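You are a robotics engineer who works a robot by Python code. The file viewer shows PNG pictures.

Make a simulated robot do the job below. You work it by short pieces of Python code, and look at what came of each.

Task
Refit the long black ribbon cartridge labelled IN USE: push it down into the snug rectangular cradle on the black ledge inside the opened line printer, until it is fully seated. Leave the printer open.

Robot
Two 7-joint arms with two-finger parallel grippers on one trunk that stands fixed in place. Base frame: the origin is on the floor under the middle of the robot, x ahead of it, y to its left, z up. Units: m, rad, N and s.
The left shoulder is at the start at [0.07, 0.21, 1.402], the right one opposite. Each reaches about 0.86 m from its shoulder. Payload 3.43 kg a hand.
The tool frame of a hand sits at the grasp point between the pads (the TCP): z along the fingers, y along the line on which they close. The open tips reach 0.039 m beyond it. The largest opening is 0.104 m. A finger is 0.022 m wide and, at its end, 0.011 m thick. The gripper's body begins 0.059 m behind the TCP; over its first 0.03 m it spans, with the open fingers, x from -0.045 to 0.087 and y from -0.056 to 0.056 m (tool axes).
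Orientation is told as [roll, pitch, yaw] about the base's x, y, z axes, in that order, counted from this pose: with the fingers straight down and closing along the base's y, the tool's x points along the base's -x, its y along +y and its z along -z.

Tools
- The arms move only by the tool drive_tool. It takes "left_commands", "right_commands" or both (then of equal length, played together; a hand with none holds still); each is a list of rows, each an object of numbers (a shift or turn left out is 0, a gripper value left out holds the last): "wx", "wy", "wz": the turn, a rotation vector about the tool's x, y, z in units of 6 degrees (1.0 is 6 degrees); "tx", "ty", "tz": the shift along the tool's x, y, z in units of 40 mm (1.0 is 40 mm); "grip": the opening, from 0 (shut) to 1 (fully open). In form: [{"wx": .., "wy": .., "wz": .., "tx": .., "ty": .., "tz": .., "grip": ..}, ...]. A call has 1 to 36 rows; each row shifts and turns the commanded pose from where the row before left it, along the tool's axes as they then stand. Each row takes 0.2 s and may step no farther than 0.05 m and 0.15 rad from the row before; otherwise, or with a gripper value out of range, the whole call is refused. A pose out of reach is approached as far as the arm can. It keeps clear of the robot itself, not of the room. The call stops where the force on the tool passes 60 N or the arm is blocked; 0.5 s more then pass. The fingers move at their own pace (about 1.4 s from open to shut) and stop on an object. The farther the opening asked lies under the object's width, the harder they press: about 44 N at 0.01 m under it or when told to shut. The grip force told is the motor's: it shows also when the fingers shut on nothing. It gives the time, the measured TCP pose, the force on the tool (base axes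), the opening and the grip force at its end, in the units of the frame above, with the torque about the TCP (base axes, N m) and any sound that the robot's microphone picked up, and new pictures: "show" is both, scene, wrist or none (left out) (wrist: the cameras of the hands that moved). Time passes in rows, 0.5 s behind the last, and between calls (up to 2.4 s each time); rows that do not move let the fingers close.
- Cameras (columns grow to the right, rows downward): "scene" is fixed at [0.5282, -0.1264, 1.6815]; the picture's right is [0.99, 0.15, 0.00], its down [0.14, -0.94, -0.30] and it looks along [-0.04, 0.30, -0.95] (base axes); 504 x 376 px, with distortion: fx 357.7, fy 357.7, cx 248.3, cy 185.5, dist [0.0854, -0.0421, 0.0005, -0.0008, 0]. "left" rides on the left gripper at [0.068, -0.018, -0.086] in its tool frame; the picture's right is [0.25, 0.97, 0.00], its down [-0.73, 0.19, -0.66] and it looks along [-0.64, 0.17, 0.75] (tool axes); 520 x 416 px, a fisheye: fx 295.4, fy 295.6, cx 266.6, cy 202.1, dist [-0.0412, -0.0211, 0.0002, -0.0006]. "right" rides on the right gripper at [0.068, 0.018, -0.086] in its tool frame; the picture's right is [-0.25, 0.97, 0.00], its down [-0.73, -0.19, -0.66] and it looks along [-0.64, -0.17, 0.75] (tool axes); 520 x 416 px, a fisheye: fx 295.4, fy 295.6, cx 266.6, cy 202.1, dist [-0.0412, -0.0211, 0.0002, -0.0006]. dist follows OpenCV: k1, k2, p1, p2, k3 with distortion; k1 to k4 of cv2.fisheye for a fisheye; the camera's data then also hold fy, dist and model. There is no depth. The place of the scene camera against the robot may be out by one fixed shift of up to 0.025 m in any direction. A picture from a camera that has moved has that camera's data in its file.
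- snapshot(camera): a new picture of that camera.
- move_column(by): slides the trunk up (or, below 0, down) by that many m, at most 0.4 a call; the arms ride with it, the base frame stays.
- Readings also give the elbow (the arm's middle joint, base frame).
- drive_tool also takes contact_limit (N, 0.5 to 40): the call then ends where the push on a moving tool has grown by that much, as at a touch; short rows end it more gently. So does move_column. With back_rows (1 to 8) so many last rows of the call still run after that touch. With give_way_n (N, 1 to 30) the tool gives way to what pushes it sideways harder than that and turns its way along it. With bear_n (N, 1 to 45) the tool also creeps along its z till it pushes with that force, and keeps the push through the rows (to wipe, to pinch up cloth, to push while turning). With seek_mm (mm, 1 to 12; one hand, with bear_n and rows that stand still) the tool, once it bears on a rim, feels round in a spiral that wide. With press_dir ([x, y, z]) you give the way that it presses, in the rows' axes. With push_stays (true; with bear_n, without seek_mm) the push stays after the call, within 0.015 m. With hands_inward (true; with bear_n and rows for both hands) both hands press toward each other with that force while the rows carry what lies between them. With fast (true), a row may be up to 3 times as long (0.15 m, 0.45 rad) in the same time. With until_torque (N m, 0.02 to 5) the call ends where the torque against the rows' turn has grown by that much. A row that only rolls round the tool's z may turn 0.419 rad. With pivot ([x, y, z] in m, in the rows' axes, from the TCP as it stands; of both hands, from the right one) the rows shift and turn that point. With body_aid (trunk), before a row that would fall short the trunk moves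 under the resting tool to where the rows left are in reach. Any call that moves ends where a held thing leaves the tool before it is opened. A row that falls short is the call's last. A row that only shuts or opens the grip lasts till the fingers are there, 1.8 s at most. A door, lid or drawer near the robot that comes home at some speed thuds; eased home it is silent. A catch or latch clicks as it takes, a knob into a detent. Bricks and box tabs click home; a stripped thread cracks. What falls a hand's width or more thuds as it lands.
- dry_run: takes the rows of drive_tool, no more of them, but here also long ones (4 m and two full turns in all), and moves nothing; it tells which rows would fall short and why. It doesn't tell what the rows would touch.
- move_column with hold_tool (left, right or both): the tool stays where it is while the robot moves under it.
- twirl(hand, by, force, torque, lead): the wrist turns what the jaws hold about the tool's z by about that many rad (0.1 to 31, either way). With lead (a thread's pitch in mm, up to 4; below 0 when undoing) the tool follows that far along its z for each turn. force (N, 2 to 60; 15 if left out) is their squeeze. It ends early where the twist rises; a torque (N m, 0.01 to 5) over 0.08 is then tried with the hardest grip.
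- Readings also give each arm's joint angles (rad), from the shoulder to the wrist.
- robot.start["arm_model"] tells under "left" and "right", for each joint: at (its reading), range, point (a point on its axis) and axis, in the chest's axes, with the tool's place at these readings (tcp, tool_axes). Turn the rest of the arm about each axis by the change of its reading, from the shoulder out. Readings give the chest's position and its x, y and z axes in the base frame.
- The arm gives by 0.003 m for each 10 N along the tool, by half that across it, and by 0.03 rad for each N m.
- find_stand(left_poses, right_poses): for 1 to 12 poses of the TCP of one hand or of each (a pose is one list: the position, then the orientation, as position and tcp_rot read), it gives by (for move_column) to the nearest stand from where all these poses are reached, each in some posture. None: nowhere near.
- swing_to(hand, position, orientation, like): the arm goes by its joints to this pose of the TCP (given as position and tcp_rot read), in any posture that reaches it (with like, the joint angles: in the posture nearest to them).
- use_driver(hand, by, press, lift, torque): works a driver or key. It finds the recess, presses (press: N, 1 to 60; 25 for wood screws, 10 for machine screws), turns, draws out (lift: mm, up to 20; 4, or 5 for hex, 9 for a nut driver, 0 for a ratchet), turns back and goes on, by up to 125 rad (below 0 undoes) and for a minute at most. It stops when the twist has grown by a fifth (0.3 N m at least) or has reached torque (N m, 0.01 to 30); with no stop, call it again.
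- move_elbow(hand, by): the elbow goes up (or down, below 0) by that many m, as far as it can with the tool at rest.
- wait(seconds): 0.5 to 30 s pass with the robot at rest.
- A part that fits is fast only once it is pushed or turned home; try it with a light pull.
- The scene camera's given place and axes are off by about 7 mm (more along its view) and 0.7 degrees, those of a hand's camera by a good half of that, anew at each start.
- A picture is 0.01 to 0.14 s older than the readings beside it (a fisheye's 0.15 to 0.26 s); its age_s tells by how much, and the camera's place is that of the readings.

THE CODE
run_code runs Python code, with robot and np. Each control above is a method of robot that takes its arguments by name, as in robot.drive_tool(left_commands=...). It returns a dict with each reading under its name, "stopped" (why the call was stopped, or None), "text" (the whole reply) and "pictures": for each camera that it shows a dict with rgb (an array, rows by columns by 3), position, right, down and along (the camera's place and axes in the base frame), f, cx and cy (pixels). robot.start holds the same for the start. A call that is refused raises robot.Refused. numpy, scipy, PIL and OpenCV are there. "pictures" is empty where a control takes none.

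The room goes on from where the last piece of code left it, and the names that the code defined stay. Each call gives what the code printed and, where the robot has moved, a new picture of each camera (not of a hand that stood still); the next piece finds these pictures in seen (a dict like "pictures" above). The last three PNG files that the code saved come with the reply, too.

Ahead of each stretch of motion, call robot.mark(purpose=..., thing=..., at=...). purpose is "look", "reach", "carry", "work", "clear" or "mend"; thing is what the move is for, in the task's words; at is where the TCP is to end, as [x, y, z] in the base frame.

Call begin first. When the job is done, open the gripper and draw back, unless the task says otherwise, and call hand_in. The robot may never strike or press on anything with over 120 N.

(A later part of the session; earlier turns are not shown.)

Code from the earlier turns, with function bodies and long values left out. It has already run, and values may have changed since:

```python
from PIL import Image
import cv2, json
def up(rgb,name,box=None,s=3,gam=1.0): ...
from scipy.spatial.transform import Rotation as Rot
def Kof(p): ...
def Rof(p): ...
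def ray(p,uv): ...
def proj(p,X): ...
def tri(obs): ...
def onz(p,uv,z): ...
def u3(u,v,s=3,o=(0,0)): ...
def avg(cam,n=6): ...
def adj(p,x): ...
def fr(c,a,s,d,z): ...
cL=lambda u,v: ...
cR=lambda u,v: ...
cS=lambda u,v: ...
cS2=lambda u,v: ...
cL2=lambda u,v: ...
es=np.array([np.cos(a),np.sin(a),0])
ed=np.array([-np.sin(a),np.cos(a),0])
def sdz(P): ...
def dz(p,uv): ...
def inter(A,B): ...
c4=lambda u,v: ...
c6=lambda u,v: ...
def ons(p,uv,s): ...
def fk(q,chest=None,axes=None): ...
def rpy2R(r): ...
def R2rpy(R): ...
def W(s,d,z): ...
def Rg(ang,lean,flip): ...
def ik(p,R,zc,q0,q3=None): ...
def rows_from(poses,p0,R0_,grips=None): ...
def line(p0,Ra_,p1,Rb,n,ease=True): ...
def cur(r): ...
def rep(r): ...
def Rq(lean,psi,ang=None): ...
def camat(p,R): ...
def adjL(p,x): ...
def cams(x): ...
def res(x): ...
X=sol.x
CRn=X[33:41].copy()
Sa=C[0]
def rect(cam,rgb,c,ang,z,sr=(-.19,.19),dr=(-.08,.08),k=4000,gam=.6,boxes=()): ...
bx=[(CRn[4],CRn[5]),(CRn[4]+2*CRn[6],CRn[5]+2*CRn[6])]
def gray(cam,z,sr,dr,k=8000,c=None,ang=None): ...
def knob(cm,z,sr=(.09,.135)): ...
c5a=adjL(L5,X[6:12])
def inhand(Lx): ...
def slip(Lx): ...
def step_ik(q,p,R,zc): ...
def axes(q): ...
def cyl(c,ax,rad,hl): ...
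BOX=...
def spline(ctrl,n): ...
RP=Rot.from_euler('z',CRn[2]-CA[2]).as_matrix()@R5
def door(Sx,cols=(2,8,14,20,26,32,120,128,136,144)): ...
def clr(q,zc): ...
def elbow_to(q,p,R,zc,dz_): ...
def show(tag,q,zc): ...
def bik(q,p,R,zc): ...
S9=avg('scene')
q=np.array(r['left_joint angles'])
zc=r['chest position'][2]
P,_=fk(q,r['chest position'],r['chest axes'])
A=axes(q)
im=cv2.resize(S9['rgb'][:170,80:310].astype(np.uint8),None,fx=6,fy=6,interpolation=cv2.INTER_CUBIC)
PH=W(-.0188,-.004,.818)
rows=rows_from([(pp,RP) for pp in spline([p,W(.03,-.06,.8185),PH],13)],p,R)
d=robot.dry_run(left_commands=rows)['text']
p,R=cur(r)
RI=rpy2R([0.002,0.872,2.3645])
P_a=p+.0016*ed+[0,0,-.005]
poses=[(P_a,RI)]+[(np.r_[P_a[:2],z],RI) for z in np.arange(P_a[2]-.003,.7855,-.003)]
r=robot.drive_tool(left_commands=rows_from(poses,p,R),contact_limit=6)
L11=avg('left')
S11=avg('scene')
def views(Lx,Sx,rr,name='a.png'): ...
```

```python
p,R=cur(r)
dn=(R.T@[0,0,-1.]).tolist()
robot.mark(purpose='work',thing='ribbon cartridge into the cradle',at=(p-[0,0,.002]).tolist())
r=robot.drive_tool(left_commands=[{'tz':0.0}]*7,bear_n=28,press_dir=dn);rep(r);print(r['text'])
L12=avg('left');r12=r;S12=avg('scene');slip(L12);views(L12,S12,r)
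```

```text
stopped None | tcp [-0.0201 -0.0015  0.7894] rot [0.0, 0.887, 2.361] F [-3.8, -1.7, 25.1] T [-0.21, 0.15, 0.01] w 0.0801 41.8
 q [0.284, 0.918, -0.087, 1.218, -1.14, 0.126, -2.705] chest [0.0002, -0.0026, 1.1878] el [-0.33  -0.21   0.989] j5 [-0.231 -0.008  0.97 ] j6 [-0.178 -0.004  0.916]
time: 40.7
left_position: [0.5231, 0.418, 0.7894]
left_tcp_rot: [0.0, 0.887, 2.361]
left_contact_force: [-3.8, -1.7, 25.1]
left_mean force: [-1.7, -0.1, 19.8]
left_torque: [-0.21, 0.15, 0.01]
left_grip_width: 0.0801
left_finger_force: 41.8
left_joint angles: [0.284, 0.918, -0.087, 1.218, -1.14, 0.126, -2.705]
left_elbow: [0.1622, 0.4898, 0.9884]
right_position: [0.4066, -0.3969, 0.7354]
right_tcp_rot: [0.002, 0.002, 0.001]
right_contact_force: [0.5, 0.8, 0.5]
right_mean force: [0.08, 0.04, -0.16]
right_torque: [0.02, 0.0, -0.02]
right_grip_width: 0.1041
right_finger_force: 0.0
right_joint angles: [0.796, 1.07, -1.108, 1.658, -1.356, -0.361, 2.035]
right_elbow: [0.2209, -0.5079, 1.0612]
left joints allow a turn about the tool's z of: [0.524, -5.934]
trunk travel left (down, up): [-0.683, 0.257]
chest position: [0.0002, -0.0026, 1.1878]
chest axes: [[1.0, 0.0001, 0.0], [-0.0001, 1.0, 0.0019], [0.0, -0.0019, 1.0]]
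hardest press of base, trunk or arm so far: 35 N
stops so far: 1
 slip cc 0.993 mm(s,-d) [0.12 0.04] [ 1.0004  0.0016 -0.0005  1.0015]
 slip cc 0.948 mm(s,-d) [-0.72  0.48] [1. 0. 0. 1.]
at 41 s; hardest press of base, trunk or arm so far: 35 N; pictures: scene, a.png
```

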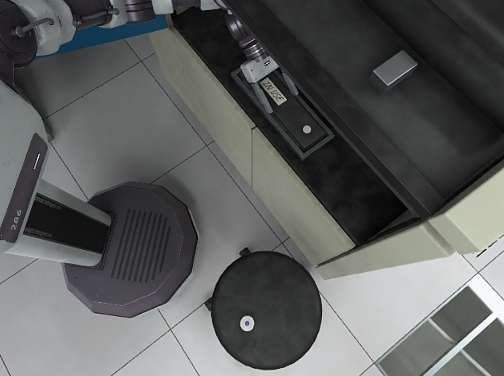

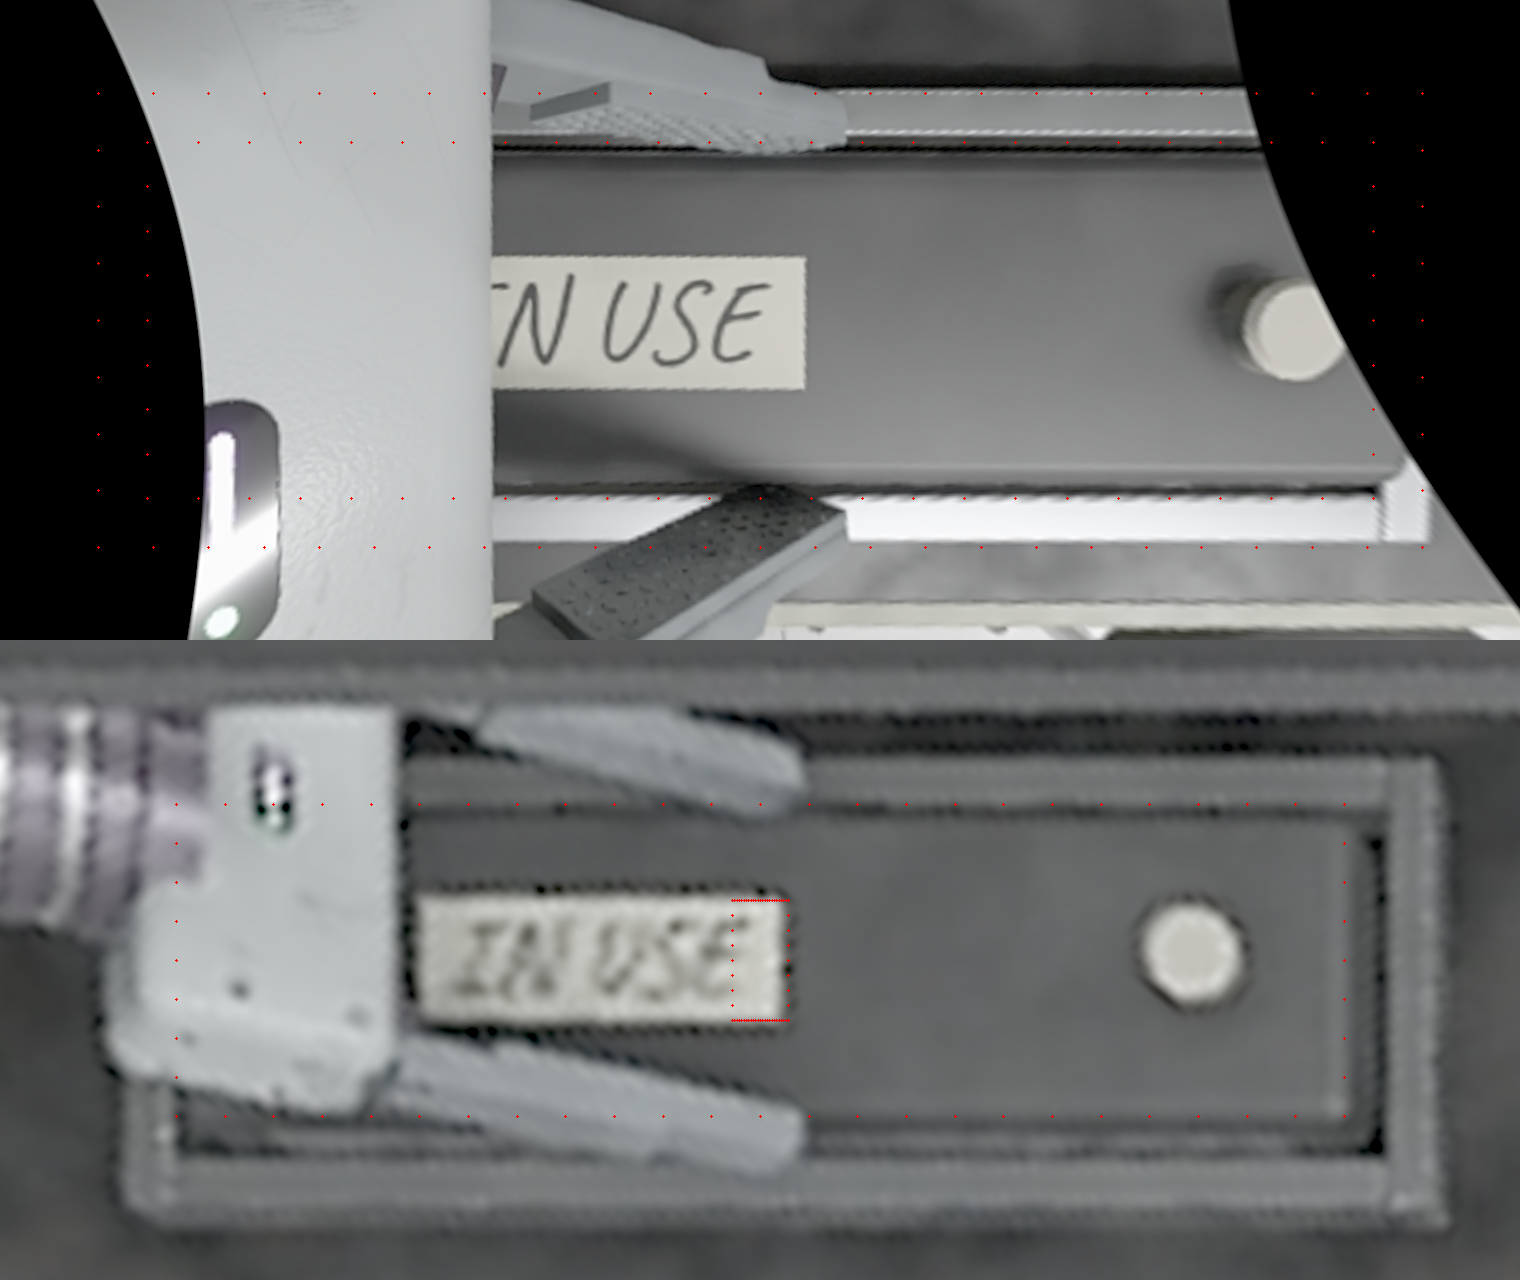

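```python
r=robot.wait(seconds=0.5);rep(r);print(r.get('left_mean force'))
```

```text
stopped None | tcp [-0.0201 -0.0014  0.7894] rot [0.0, 0.887, 2.361] F [-3.7, -0.1, 24.6] T [-0.25, 0.14, 0.03] w 0.0801 42.3
 q [0.284, 0.918, -0.087, 1.218, -1.14, 0.126, -2.705] chest [0.0002, -0.0026, 1.1878] el [-0.33  -0.21   0.989] j5 [-0.231 -0.008  0.97 ] j6 [-0.178 -0.004  0.916]
[-3.64, -0.76, 24.53]
at 41 s; hardest press of base, trunk or arm so far: 35 N; pictures: scene
```

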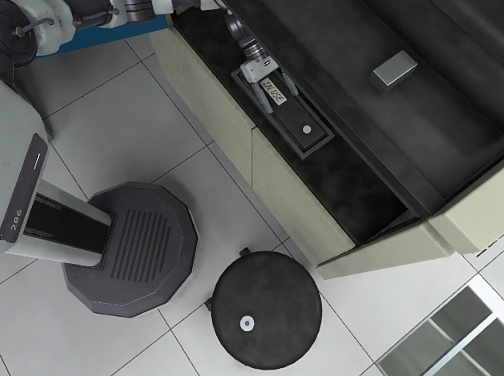

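```python
p,R=cur(r)
dn=(R.T@[0,0,-1.])
robot.mark(purpose='work',thing='ribbon cartridge into the cradle',at=p.tolist())
r=robot.drive_tool(left_commands=[{'tz':0.0}]*5,bear_n=40,press_dir=dn.tolist());rep(r);print([l for l in r['text'].split('\n') if not l.startswith(('left_','right_','chest','trunk'))])
r13=r;L13=avg('left');slip(L13)
```

```text
stopped None | tcp [-0.0207 -0.0015  0.7888] rot [0.0, 0.905, 2.36] F [-6.6, -1.5, 38.3] T [-0.54, 0.02, -0.03] w 0.0801 41.9
 q [0.29, 0.915, -0.094, 1.194, -1.133, 0.147, -2.724] chest [-0.0011, -0.0037, 1.1875] el [-0.328 -0.211  0.989] j5 [-0.232 -0.008  0.968] j6 [-0.18  -0.003  0.913]
['time: 42.4', "left joints allow a turn about the tool's z of: [0.524, -5.934]", 'hardest press of base, trunk or arm so far: 35 N', 'stops so far: 1']
 slip cc 0.992 mm(s,-d) [0.19 0.14] [ 1.0019  0.0025 -0.0036  1.0057]
 slip cc 0.936 mm(s,-d) [-2.13  0.21] [1. 0. 0. 1.]
at 42 s; hardest press of base, trunk or arm so far: 35 N; pictures: scene
```

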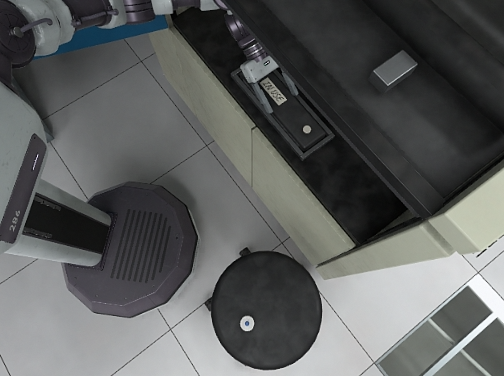

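```python
p,R=cur(r);F0=r['left_contact_force'][2]
robot.mark(purpose='work',thing='ribbon cartridge in the cradle (light pull)',at=(p+[0,0,.003]).tolist())
def upby(dz_,n,**k):
    t=RI.T@[0,0,dz_/n]/.04
    return robot.drive_tool(left_commands=[dict(tx=float(t[0]),ty=float(t[1]),tz=float(t[2]))]*n,**k)
r=upby(.008,3);rep(r)
F1=r['left_contact_force'][2];kz=(F0-F1)/.008;print('stiffness',kz)
if F1>-1:
    dzp=min(.012,(F1+8)/kz);print(dzp)
    r=upby(dzp,3);rep(r)
L14=avg('left');S14=avg('scene');r14=r;slip(L14);views(L14,S14,r)
```

```text
stopped None | tcp [-0.0206 -0.0012  0.7888] rot [-0.001, 0.905, 2.36] F [-3.9, 0.4, 24.9] T [-0.54, -0.23, -0.07] w 0.0801 42.4
 q [0.281, 0.918, -0.091, 1.211, -1.127, 0.147, -2.714] chest [0.0004, -0.0014, 1.1868] el [-0.331 -0.209  0.987] j5 [-0.233 -0.008  0.967] j6 [-0.18  -0.003  0.913]
stiffness 1674.9999999999998
0.012
stopped None | tcp [-0.0189 -0.0013  0.7898] rot [0.002, 0.891, 2.364] F [1.0, -0.2, 0.5] T [-0.2, -0.35, 0.06] w 0.0801 42.2
 q [0.264, 0.927, -0.079, 1.251, -1.126, 0.127, -2.684] chest [0.0035, 0.0006, 1.1869] el [-0.335 -0.208  0.987] j5 [-0.232 -0.008  0.97 ] j6 [-0.179 -0.004  0.916]
 slip cc 0.992 mm(s,-d) [0.18 0.12] [ 1.0021  0.0024 -0.0031  1.0054]
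 slip cc 0.936 mm(s,-d) [-1.72  0.25] [1. 0. 0. 1.]
at 44 s; hardest press of base, trunk or arm so far: 35 N; pictures: scene, a.png
```

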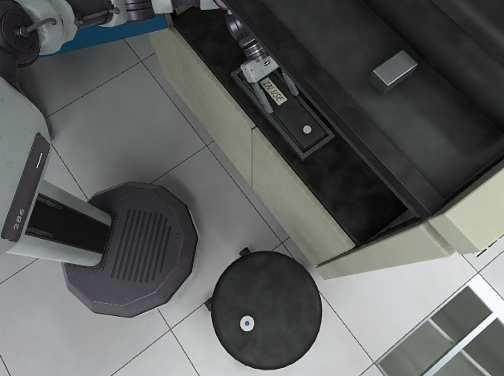

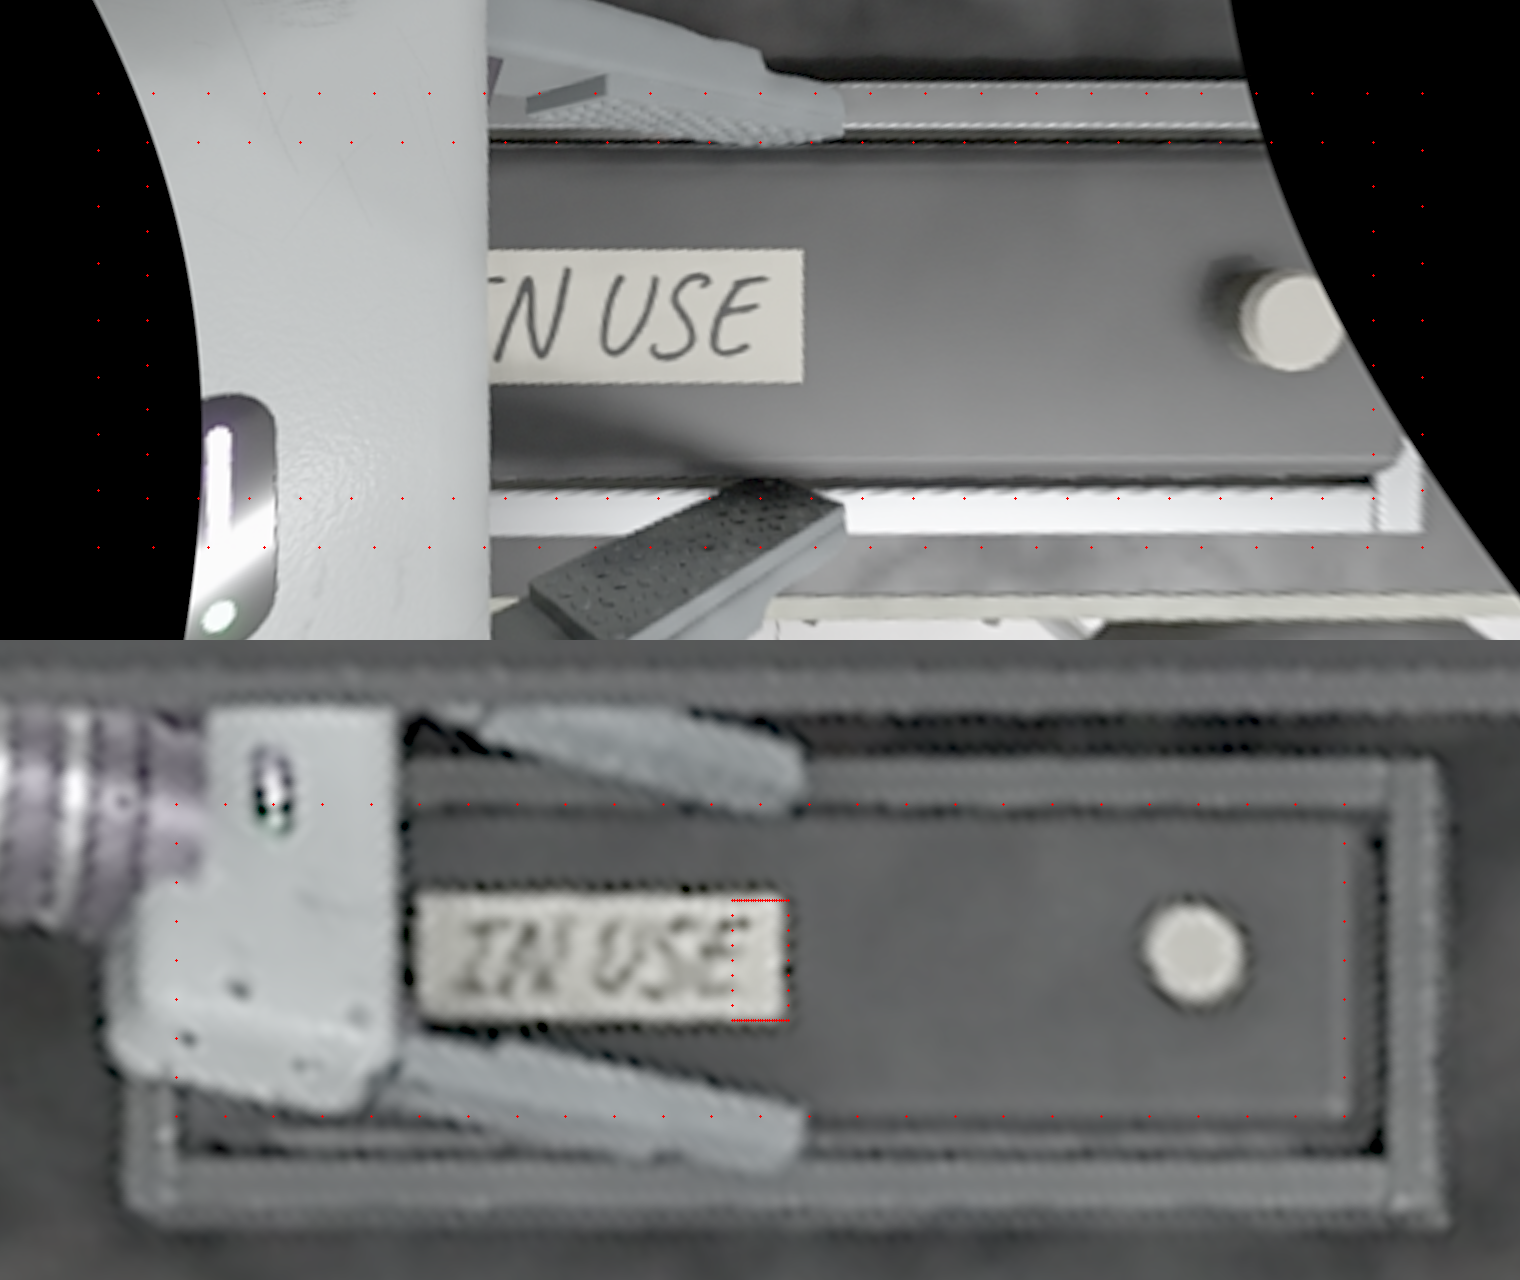

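```python
def sshift(Sx,Sref=S12):
    out=[]
    for sr,dr in(((-.082,.015),(-.018,.022)),((.09,.128),(-.02,.02))):
        ca=dict(Sa);ca['rgb']=Sref['rgb'];cb=dict(Sa);cb['rgb']=Sx['rgb']
        g=gray(ca,.77,sr,dr,c=CRn);h=gray(cb,.77,(sr[0]-.005,sr[1]+.005),(dr[0]-.005,dr[1]+.005),c=CRn)
        M=np.array([[1,0,40],[0,1,40]],np.float32)
        cc,M=cv2.findTransformECC(g,h,M,cv2.MOTION_TRANSLATION,(3,300,1e-8),None,5);out.append((((M[:,2]-40)/8)*[1,-1]).round(2))
    return out
print('label, knob shift in mm (s,d) against the pressed state; 1 mm up shows as +0.41 in d')
print('first touch',sshift(S11));print('now',sshift(S14))
up(L12['rgb'],'a.png',(130,0,420,260),s=5,gam=.55)
```

```text
label, knob shift in mm (s,d) against the pressed state; 1 mm up shows as +0.41 in d
first touch [array([-0.01,  0.07]), array([-0.01, -0.  ])]
now [array([-0.03,  0.6 ]), array([0.44, 0.17])]
at 44 s; hardest press of base, trunk or arm so far: 35 N; pictures: a.png
```

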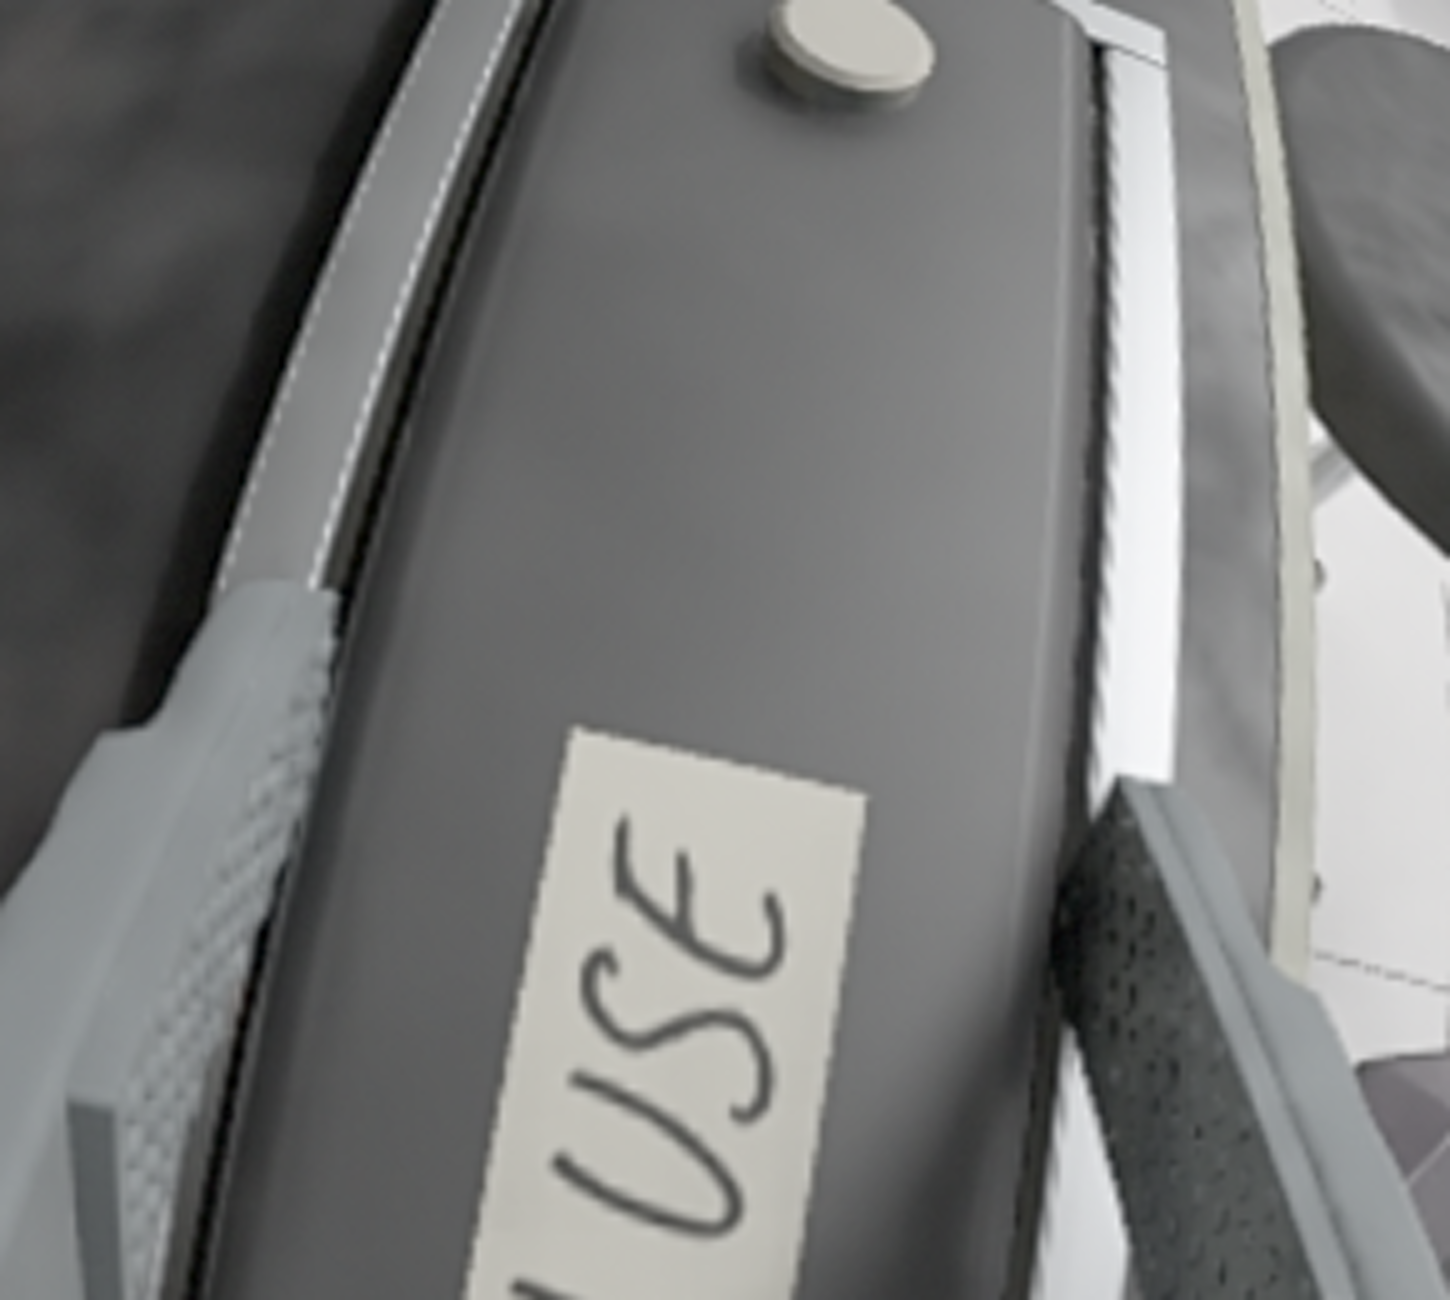

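```python
p,R=cur(r)
Rc=rpy2R([0.002,0.879,2.364]);RF=rpy2R([0.002,0.900,2.364])
PU=p+[0,0,.019]-.0008*es
robot.mark(purpose='work',thing='ribbon cartridge in the cradle (light pull)',at=PU.tolist())
r=robot.drive_tool(left_commands=rows_from(line(p,Rc,PU,RF,5),p,Rc),contact_limit=8.5);rep(r)
print([l for l in r['text'].split('\n') if not l.startswith(('left_','right_','chest','trunk'))])
L15=avg('left');S15=avg('scene');r15=r;slip(L15);views(L15,S15,r)
```

```text
stopped None | tcp [-0.0214 -0.0036  0.8078] rot [0.005, 0.889, 2.365] F [0.3, -0.2, -1.4] T [-0.01, 0.05, -0.01] w 0.0801 42.7
 q [0.251, 0.948, -0.054, 1.312, -1.143, 0.12, -2.628] chest [0.0037, 0.0009, 1.1871] el [-0.341 -0.207  0.993] j5 [-0.233 -0.01   0.986] j6 [-0.179 -0.005  0.933]
['time: 46.5', "left joints allow a turn about the tool's z of: [0.524, -5.76]", 'hardest press of base, trunk or arm so far: 35 N', 'stops so far: 1']
 slip cc 0.991 mm(s,-d) [0.18 0.12] [ 1.0021  0.0026 -0.0028  1.0052]
 slip cc 0.937 mm(s,-d) [-1.77  0.19] [1. 0. 0. 1.]
at 46 s; hardest press of base, trunk or arm so far: 35 N; pictures: scene, left, a.png
```

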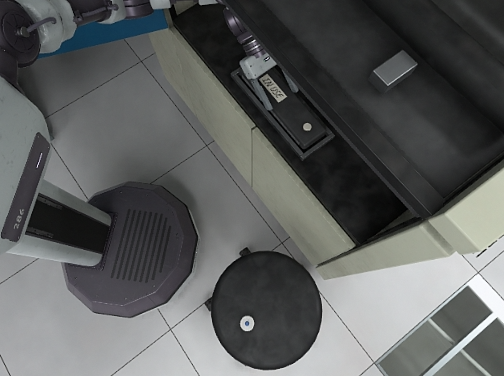

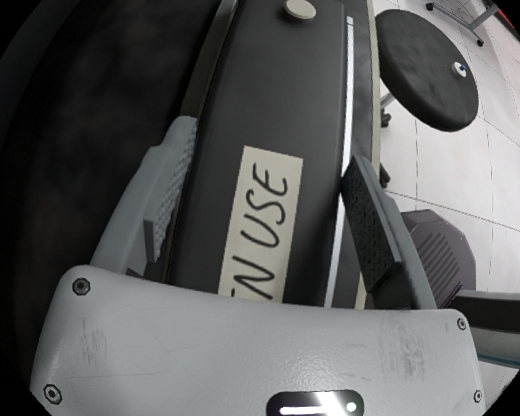

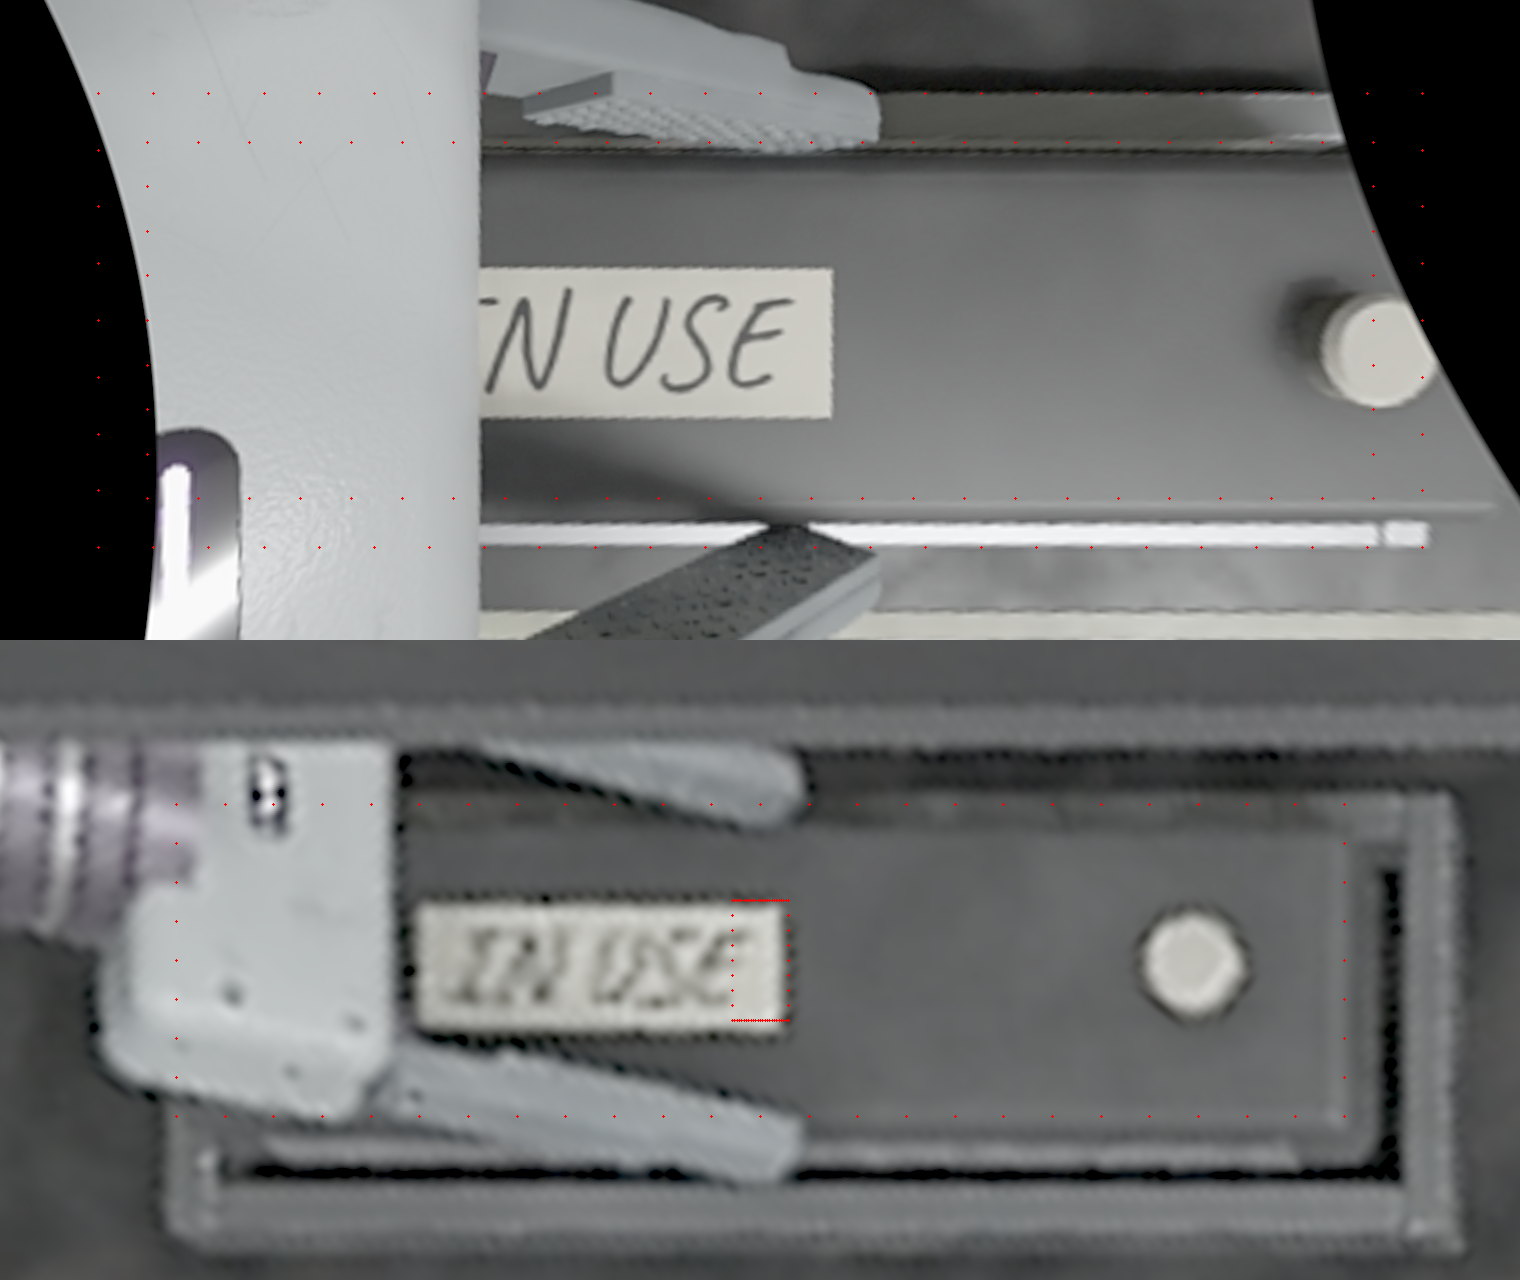

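```python
p,R=cur(r)
RF=rpy2R([0.003,0.899,2.364]);PS=W(-.0198,-.0025,.7888)
robot.mark(purpose='work',thing='ribbon cartridge into the cradle',at=PS.tolist())
poses=[(np.r_[PS[:2],z],RF) for z in np.linspace(p[2]-.001,.7865,8)]
r=robot.drive_tool(left_commands=rows_from(poses,p,R),contact_limit=6);rep(r)
if r['left_position'][2]<.7915:
    p,R=cur(r);pT,RT=p.copy(),R.copy()
    pD=p+[0,0,-.016];RD=Rot.from_rotvec(ed*.018).as_matrix()@R
    r=robot.drive_tool(left_commands=rows_from(line(p,R,pD,RD,4),p,R)+[{'tz':0.0}]*2);rep(r)
    print([l for l in r['text'].split('\n') if not l.startswith(('left_','right_','chest','trunk'))])
L16=avg('left');S16=avg('scene');r16=r;slip(L16);views(L16,S16,r);print(sshift(S16))
```

```text
stopped None | tcp [-0.0182 -0.0034  0.7875] rot [0.002, 0.901, 2.361] F [-0.2, -1.5, 4.3] T [0.15, 0.24, 0.01] w 0.0801 42.4
 q [0.265, 0.925, -0.093, 1.244, -1.112, 0.141, -2.688] chest [0.003, 0.0001, 1.1872] el [-0.334 -0.209  0.987] j5 [-0.231 -0.009  0.967] j6 [-0.178 -0.005  0.913]
stopped None | tcp [-0.0187 -0.004   0.7881] rot [-0.001, 0.922, 2.36] F [-4.1, -0.6, 36.6] T [-0.53, 0.01, -0.07] w 0.0801 41.8
 q [0.281, 0.92, -0.113, 1.199, -1.103, 0.176, -2.717] chest [-0.0023, -0.0045, 1.1873] el [-0.331 -0.213  0.989] j5 [-0.232 -0.012  0.963] j6 [-0.18  -0.007  0.909]
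['time: 49.7', "left joints allow a turn about the tool's z of: [0.698, -5.934]", 'hardest press of base, trunk or arm so far: 35 N', 'stops so far: 1']
 slip cc 0.99 mm(s,-d) [0.31 0.25] [ 1.0039  0.0032 -0.0072  1.0108]
 slip cc 0.932 mm(s,-d) [-3.96 -0.14] [1. 0. 0. 1.]
[array([ 2.49, -0.88]), array([ 2.43, -0.5 ])]
at 50 s; hardest press of base, trunk or arm so far: 35 N; pictures: scene, left, a.png
```

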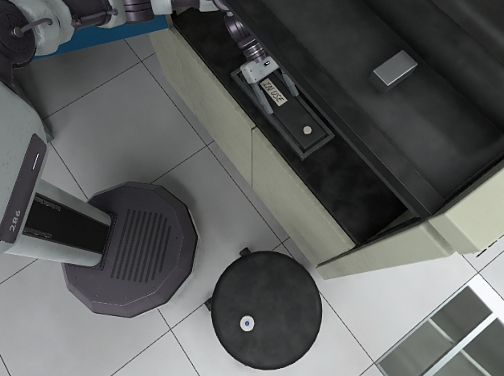

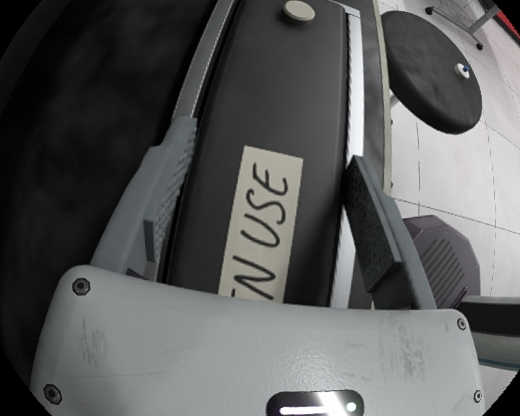

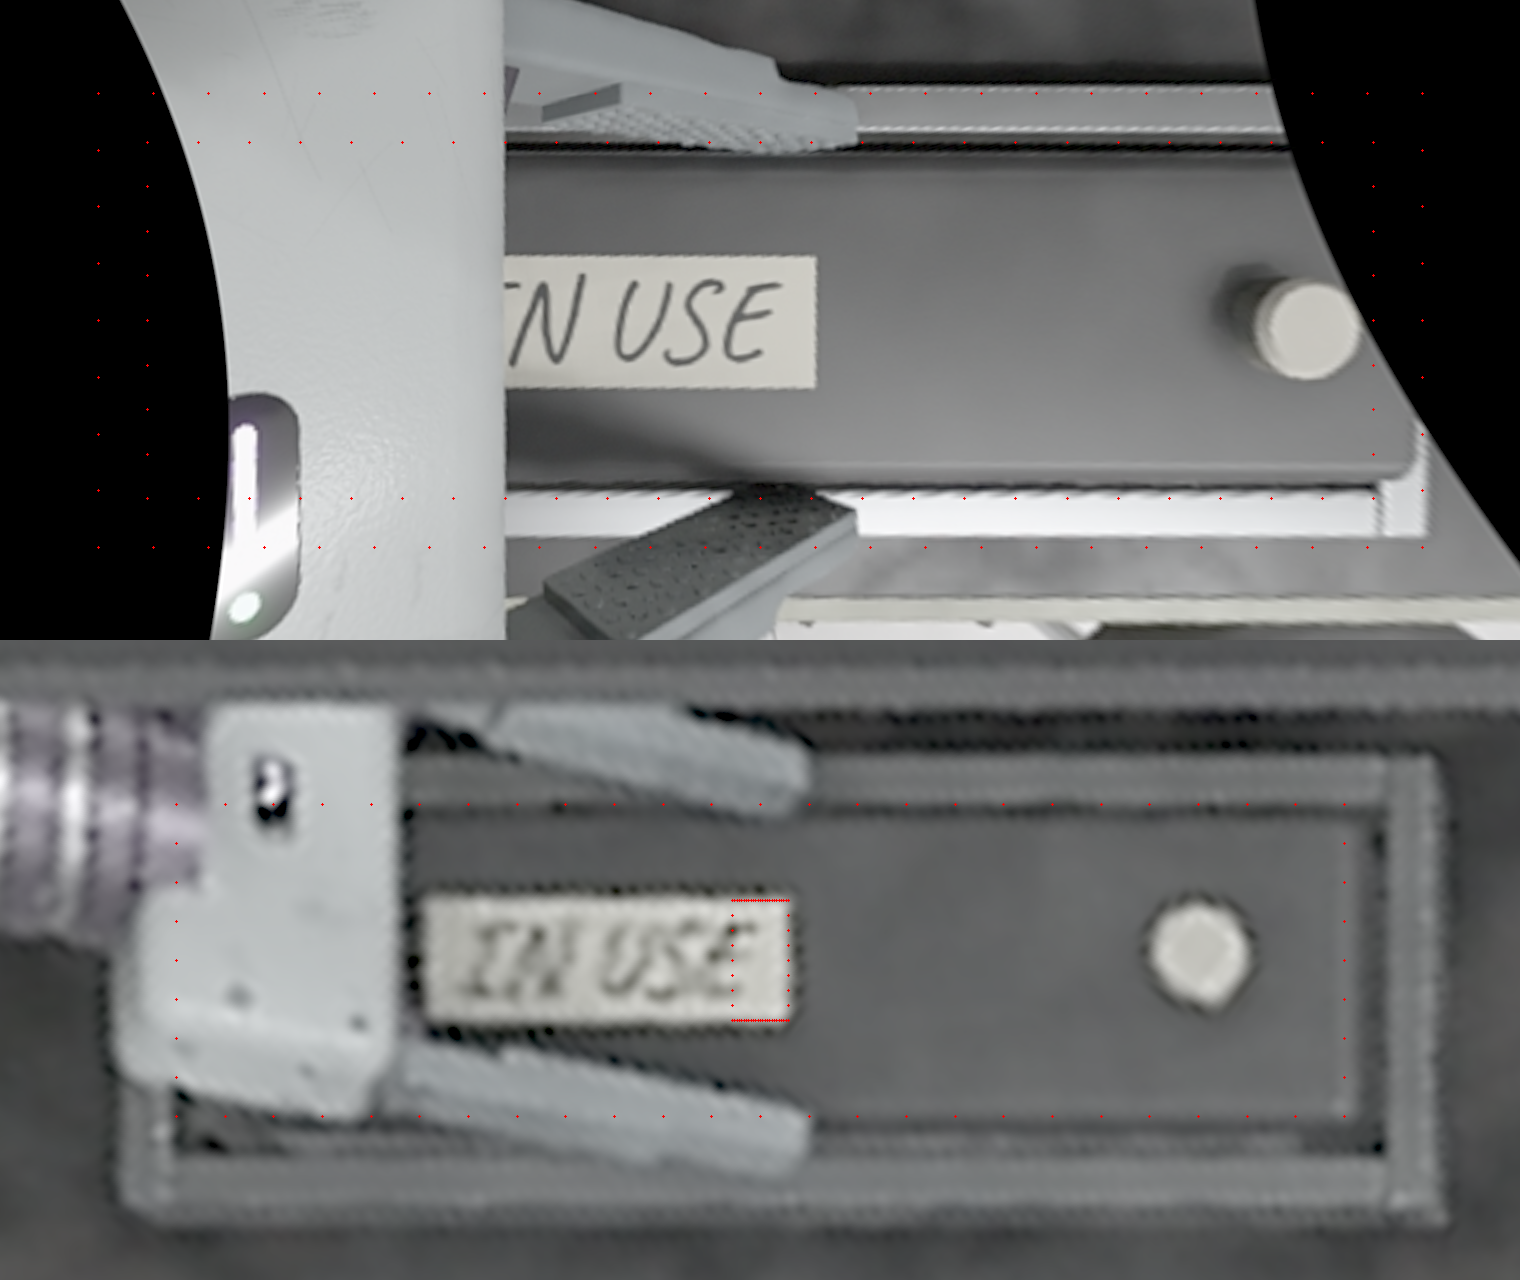

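```python
p,R=cur(r)
pE=p+[0,0,.0178];RE=Rot.from_rotvec(-ed*.033).as_matrix()@R
robot.mark(purpose='clear',thing='ribbon cartridge in the cradle',at=p.tolist())
r=robot.drive_tool(left_commands=rows_from(line(p,R,pE,RE,3),p,R)+[{'tz':0.0},{'grip':1.0}]);rep(r)
L17=avg('left');S17=avg('scene');r17=r;views(L17,S17,r);print(sshift(S17,S16))
p,R=cur(r);zc=r['chest position'][2]
PO=W(.16,-.25,.84)
out=[p+[0,0,.008],p+[0,0,.017],p+[0,0,.023]]
out+=list(spline([out[-1],W(.0,-.02,.813),W(.07,-.11,.812),W(.12,-.19,.815),PO],13))
for drift in(0,-.3,-.6):
    q=np.array(r['left_joint angles']);q30=q[2];worst={}
    for i,pp in enumerate(out):
        q,e=ik(pp,R,zc,q,q30+drift*(i+1)/len(out));o,el=clr(q,zc)
        for k,v in o.items(): worst[k]=min(worst.get(k,(9,)),v+(i,))
    print(drift,worst,q.round(2),el.round(2))
print([sdz(x).round(3).tolist() for x in out])
rows=rows_from([(pp,R) for pp in out],p,R);print(robot.dry_run(left_commands=rows)['text'])
```

```text
stopped None | tcp [-0.018  -0.0015  0.7874] rot [-0.002, 0.924, 2.36] F [0.8, 1.4, 2.4] T [0.0, 0.0, -0.02] w 0.0829 0.1
 q [0.258, 0.913, -0.072, 1.229, -1.115, 0.155, -2.714] chest [0.0034, -0.0, 1.1884] el [-0.332 -0.21   0.985] j5 [-0.233 -0.009  0.964] j6 [-0.18  -0.004  0.91 ]
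[array([0.25, 0.39]), array([0.41, 0.24])]
0 {'bar': (0.031, 'j5', 2), 'lcheek': (0.051, 'el', 2), 'rcheek': (0.396, 'j6', 15), 'ledge': (0.111, 'j6', 0), 'door': (0.04, 'el', 4)} [ 0.16  0.4  -0.07  2.1  -1.26 -0.67 -2.16] [-0.23 -0.32  0.87]
-0.3 {'bar': (0.031, 'j5', 2), 'lcheek': (0.046, 'el', 3), 'rcheek': (0.396, 'j6', 15), 'ledge': (0.11, 'j6', 0), 'door': (0.033, 'el', 5)} [ 0.23  0.63 -0.37  2.11 -0.95 -0.61 -2.09] [-0.27 -0.26  0.91]
-0.6 {'bar': (0.03, 'j5', 2), 'lcheek': (0.041, 'el', 3), 'rcheek': (0.396, 'j6', 15), 'ledge': (0.11, 'j6', 0), 'door': (0.028, 'el', 5)} [ 0.36  0.8  -0.67  2.12 -0.7  -0.58 -2.03] [-0.28 -0.22  0.95]
[[-0.018, -0.001, 0.795], [-0.018, -0.001, 0.804], [-0.018, -0.001, 0.81], [-0.012, -0.008, 0.811], [-0.001, -0.02, 0.812], [0.015, -0.04, 0.812], [0.033, -0.064, 0.813], [0.051, -0.087, 0.813], [0.068, -0.112, 0.813], [0.085, -0.136, 0.814], [0.101, -0.161, 0.816], [0.117, -0.185, 0.82], [0.133, -0.209, 0.826], [0.147, -0.23, 0.832], [0.156, -0.243, 0.837], [0.16, -0.25, 0.84]]
every row is in reach
at 59 s; hardest press of base, trunk or arm so far: 35 N; pictures: scene, left, a.png
```

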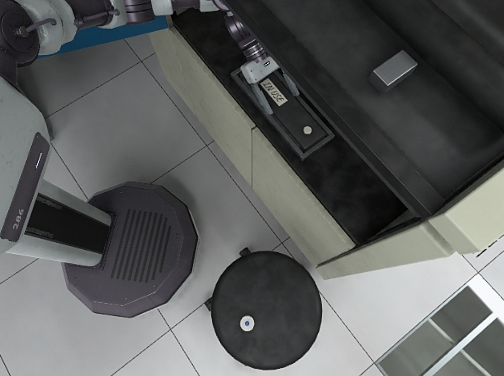

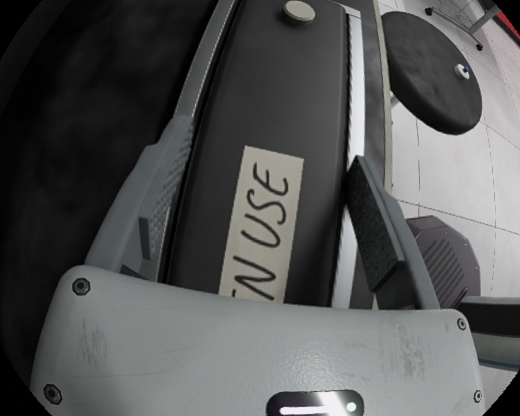

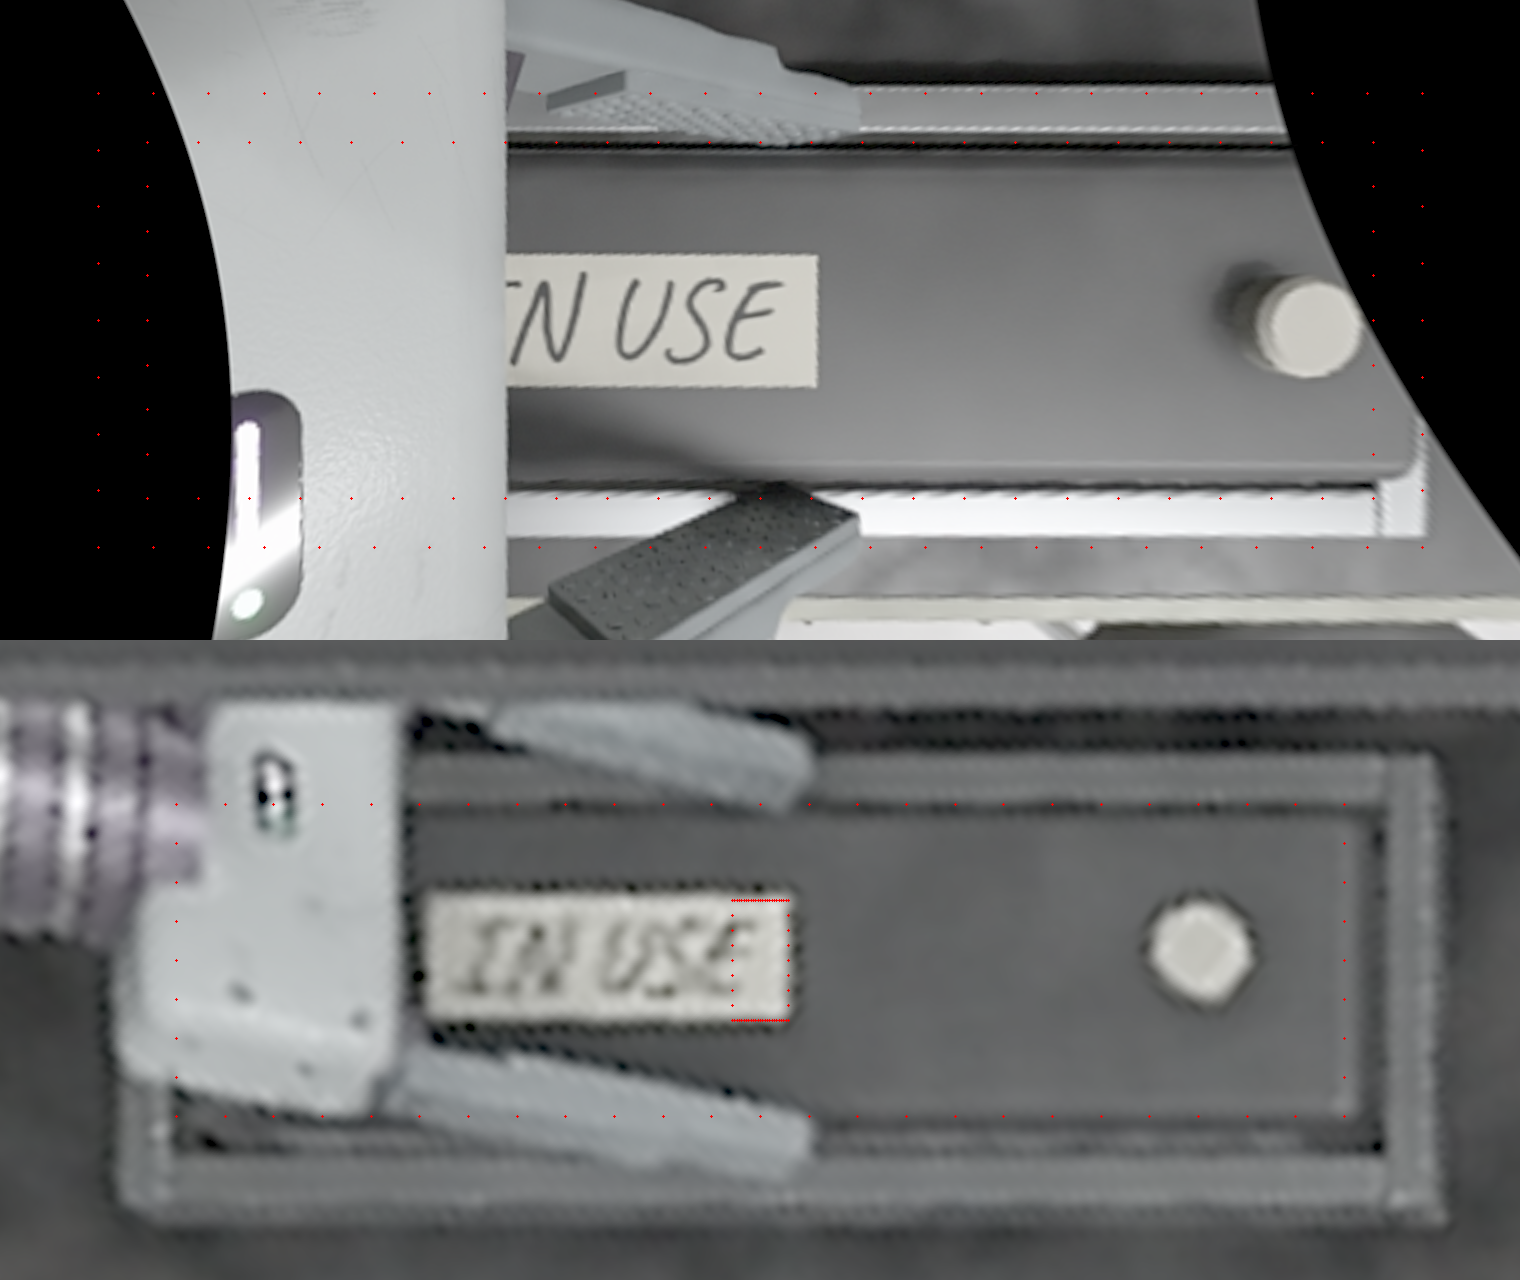

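```python
print(r['text'][-500:])
slip(L16);slip(L17)
def labelpose(Lx):
    sr,dr=(-.056,.016),(-.022,.022)
    ca=dict(c5a);ca['rgb']=L16['rgb'];cb=dict(c5a);cb['rgb']=Lx['rgb']
    g=gray(ca,.5893,sr,dr);h=gray(cb,.5893,(sr[0]-.003,sr[1]+.003),(dr[0]-.003,dr[1]+.003))
    M=np.array([[1,0,24],[0,1,24]],np.float32)
    cc,M=cv2.findTransformECC(g,h,M,cv2.MOTION_AFFINE,(3,300,1e-8),None,5);return cc,M
cc,M=labelpose(L17);print(cc,M,'camera sank by mm',(np.mean([M[0,0],M[1,1]])-1)*133)
```

```text
, -0.06, -0.01]
right_torque: [0.0, 0.01, -0.01]
right_grip_width: 0.1041
right_finger_force: 0.1
right_joint angles: [0.794, 1.073, -1.107, 1.665, -1.356, -0.363, 2.039]
right_elbow: [0.217, -0.5089, 1.0623]
left joints allow a turn about the tool's z of: [0.698, -5.934]
trunk travel left (down, up): [-0.683, 0.257]
chest position: [0.0034, -0.0, 1.1884]
chest axes: [[1.0, 0.0, -0.0027], [0.0, 1.0, -0.0002], [0.0027, 0.0002, 1.0]]
hardest press of base, trunk or arm so far: 35 N
stops so far: 1
 slip cc 0.99 mm(s,-d) [0.31 0.25] [ 1.0039  0.0032 -0.0072  1.0108]
 slip cc 0.932 mm(s,-d) [-3.96 -0.14] [1. 0. 0. 1.]
 slip cc 0.991 mm(s,-d) [0.29 0.51] [ 1.0063  0.0019 -0.0075  1.0141]
 slip cc 0.93 mm(s,-d) [-4.01  0.03] [1. 0. 0. 1.]
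0.9974362600330946 [[ 1.0023  0.0001 23.1516]
 [-0.0006  1.0035 25.4972]] camera sank by mm 0.38828492
at 59 s; hardest press of base, trunk or arm so far: 35 N; pictures: none, as the robot has not moved
```

```python
rows[0]['grip']=1.0
robot.mark(purpose='clear',thing='ribbon cartridge in the cradle',at=PO.tolist())
r=robot.drive_tool(left_commands=rows);rep(r)
print([l for l in r['text'].split('\n') if not l.startswith(('left_','right_','chest','trunk'))])
L18=avg('left');S18=avg('scene');print('shift since release',sshift(S18,S17))
c18=adjL(L18,X[6:12])
Image.fromarray(np.vstack([rect(c18,L18['rgb'],CRn,CRn[2],.7696,boxes=[(.292,.078),(.014,.03)],gam=.5),rect(Sa,S18['rgb'],CRn,CRn[2],.7696,boxes=[(.292,.078),(.014,.03)],gam=.5)])).save('a.png')
up(S18['rgb'],'s.png',s=3,gam=.7)
```

```text
stopped None | tcp [ 0.1606 -0.2489  0.8398] rot [-0.002, 0.92, 2.358] F [0.3, -0.8, -0.1] T [0.0, -0.01, 0.02] w 0.1039 0.0
 q [0.183, 0.539, -0.229, 2.119, -1.091, -0.632, -2.114] chest [0.0034, -0.0007, 1.1879] el [-0.259 -0.284  0.891] j5 [-0.065 -0.213  0.98 ] j6 [-0.002 -0.252  0.961]
['time: 63.2', "left joints allow a turn about the tool's z of: [0.873, -5.061]", 'hardest press of base, trunk or arm so far: 35 N', 'stops so far: 1']
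shift since release [array([-0.13, -0.09]), array([-0.  ,  0.01])]
at 63 s; hardest press of base, trunk or arm so far: 35 N; pictures: scene, left, a.png, s.png
```

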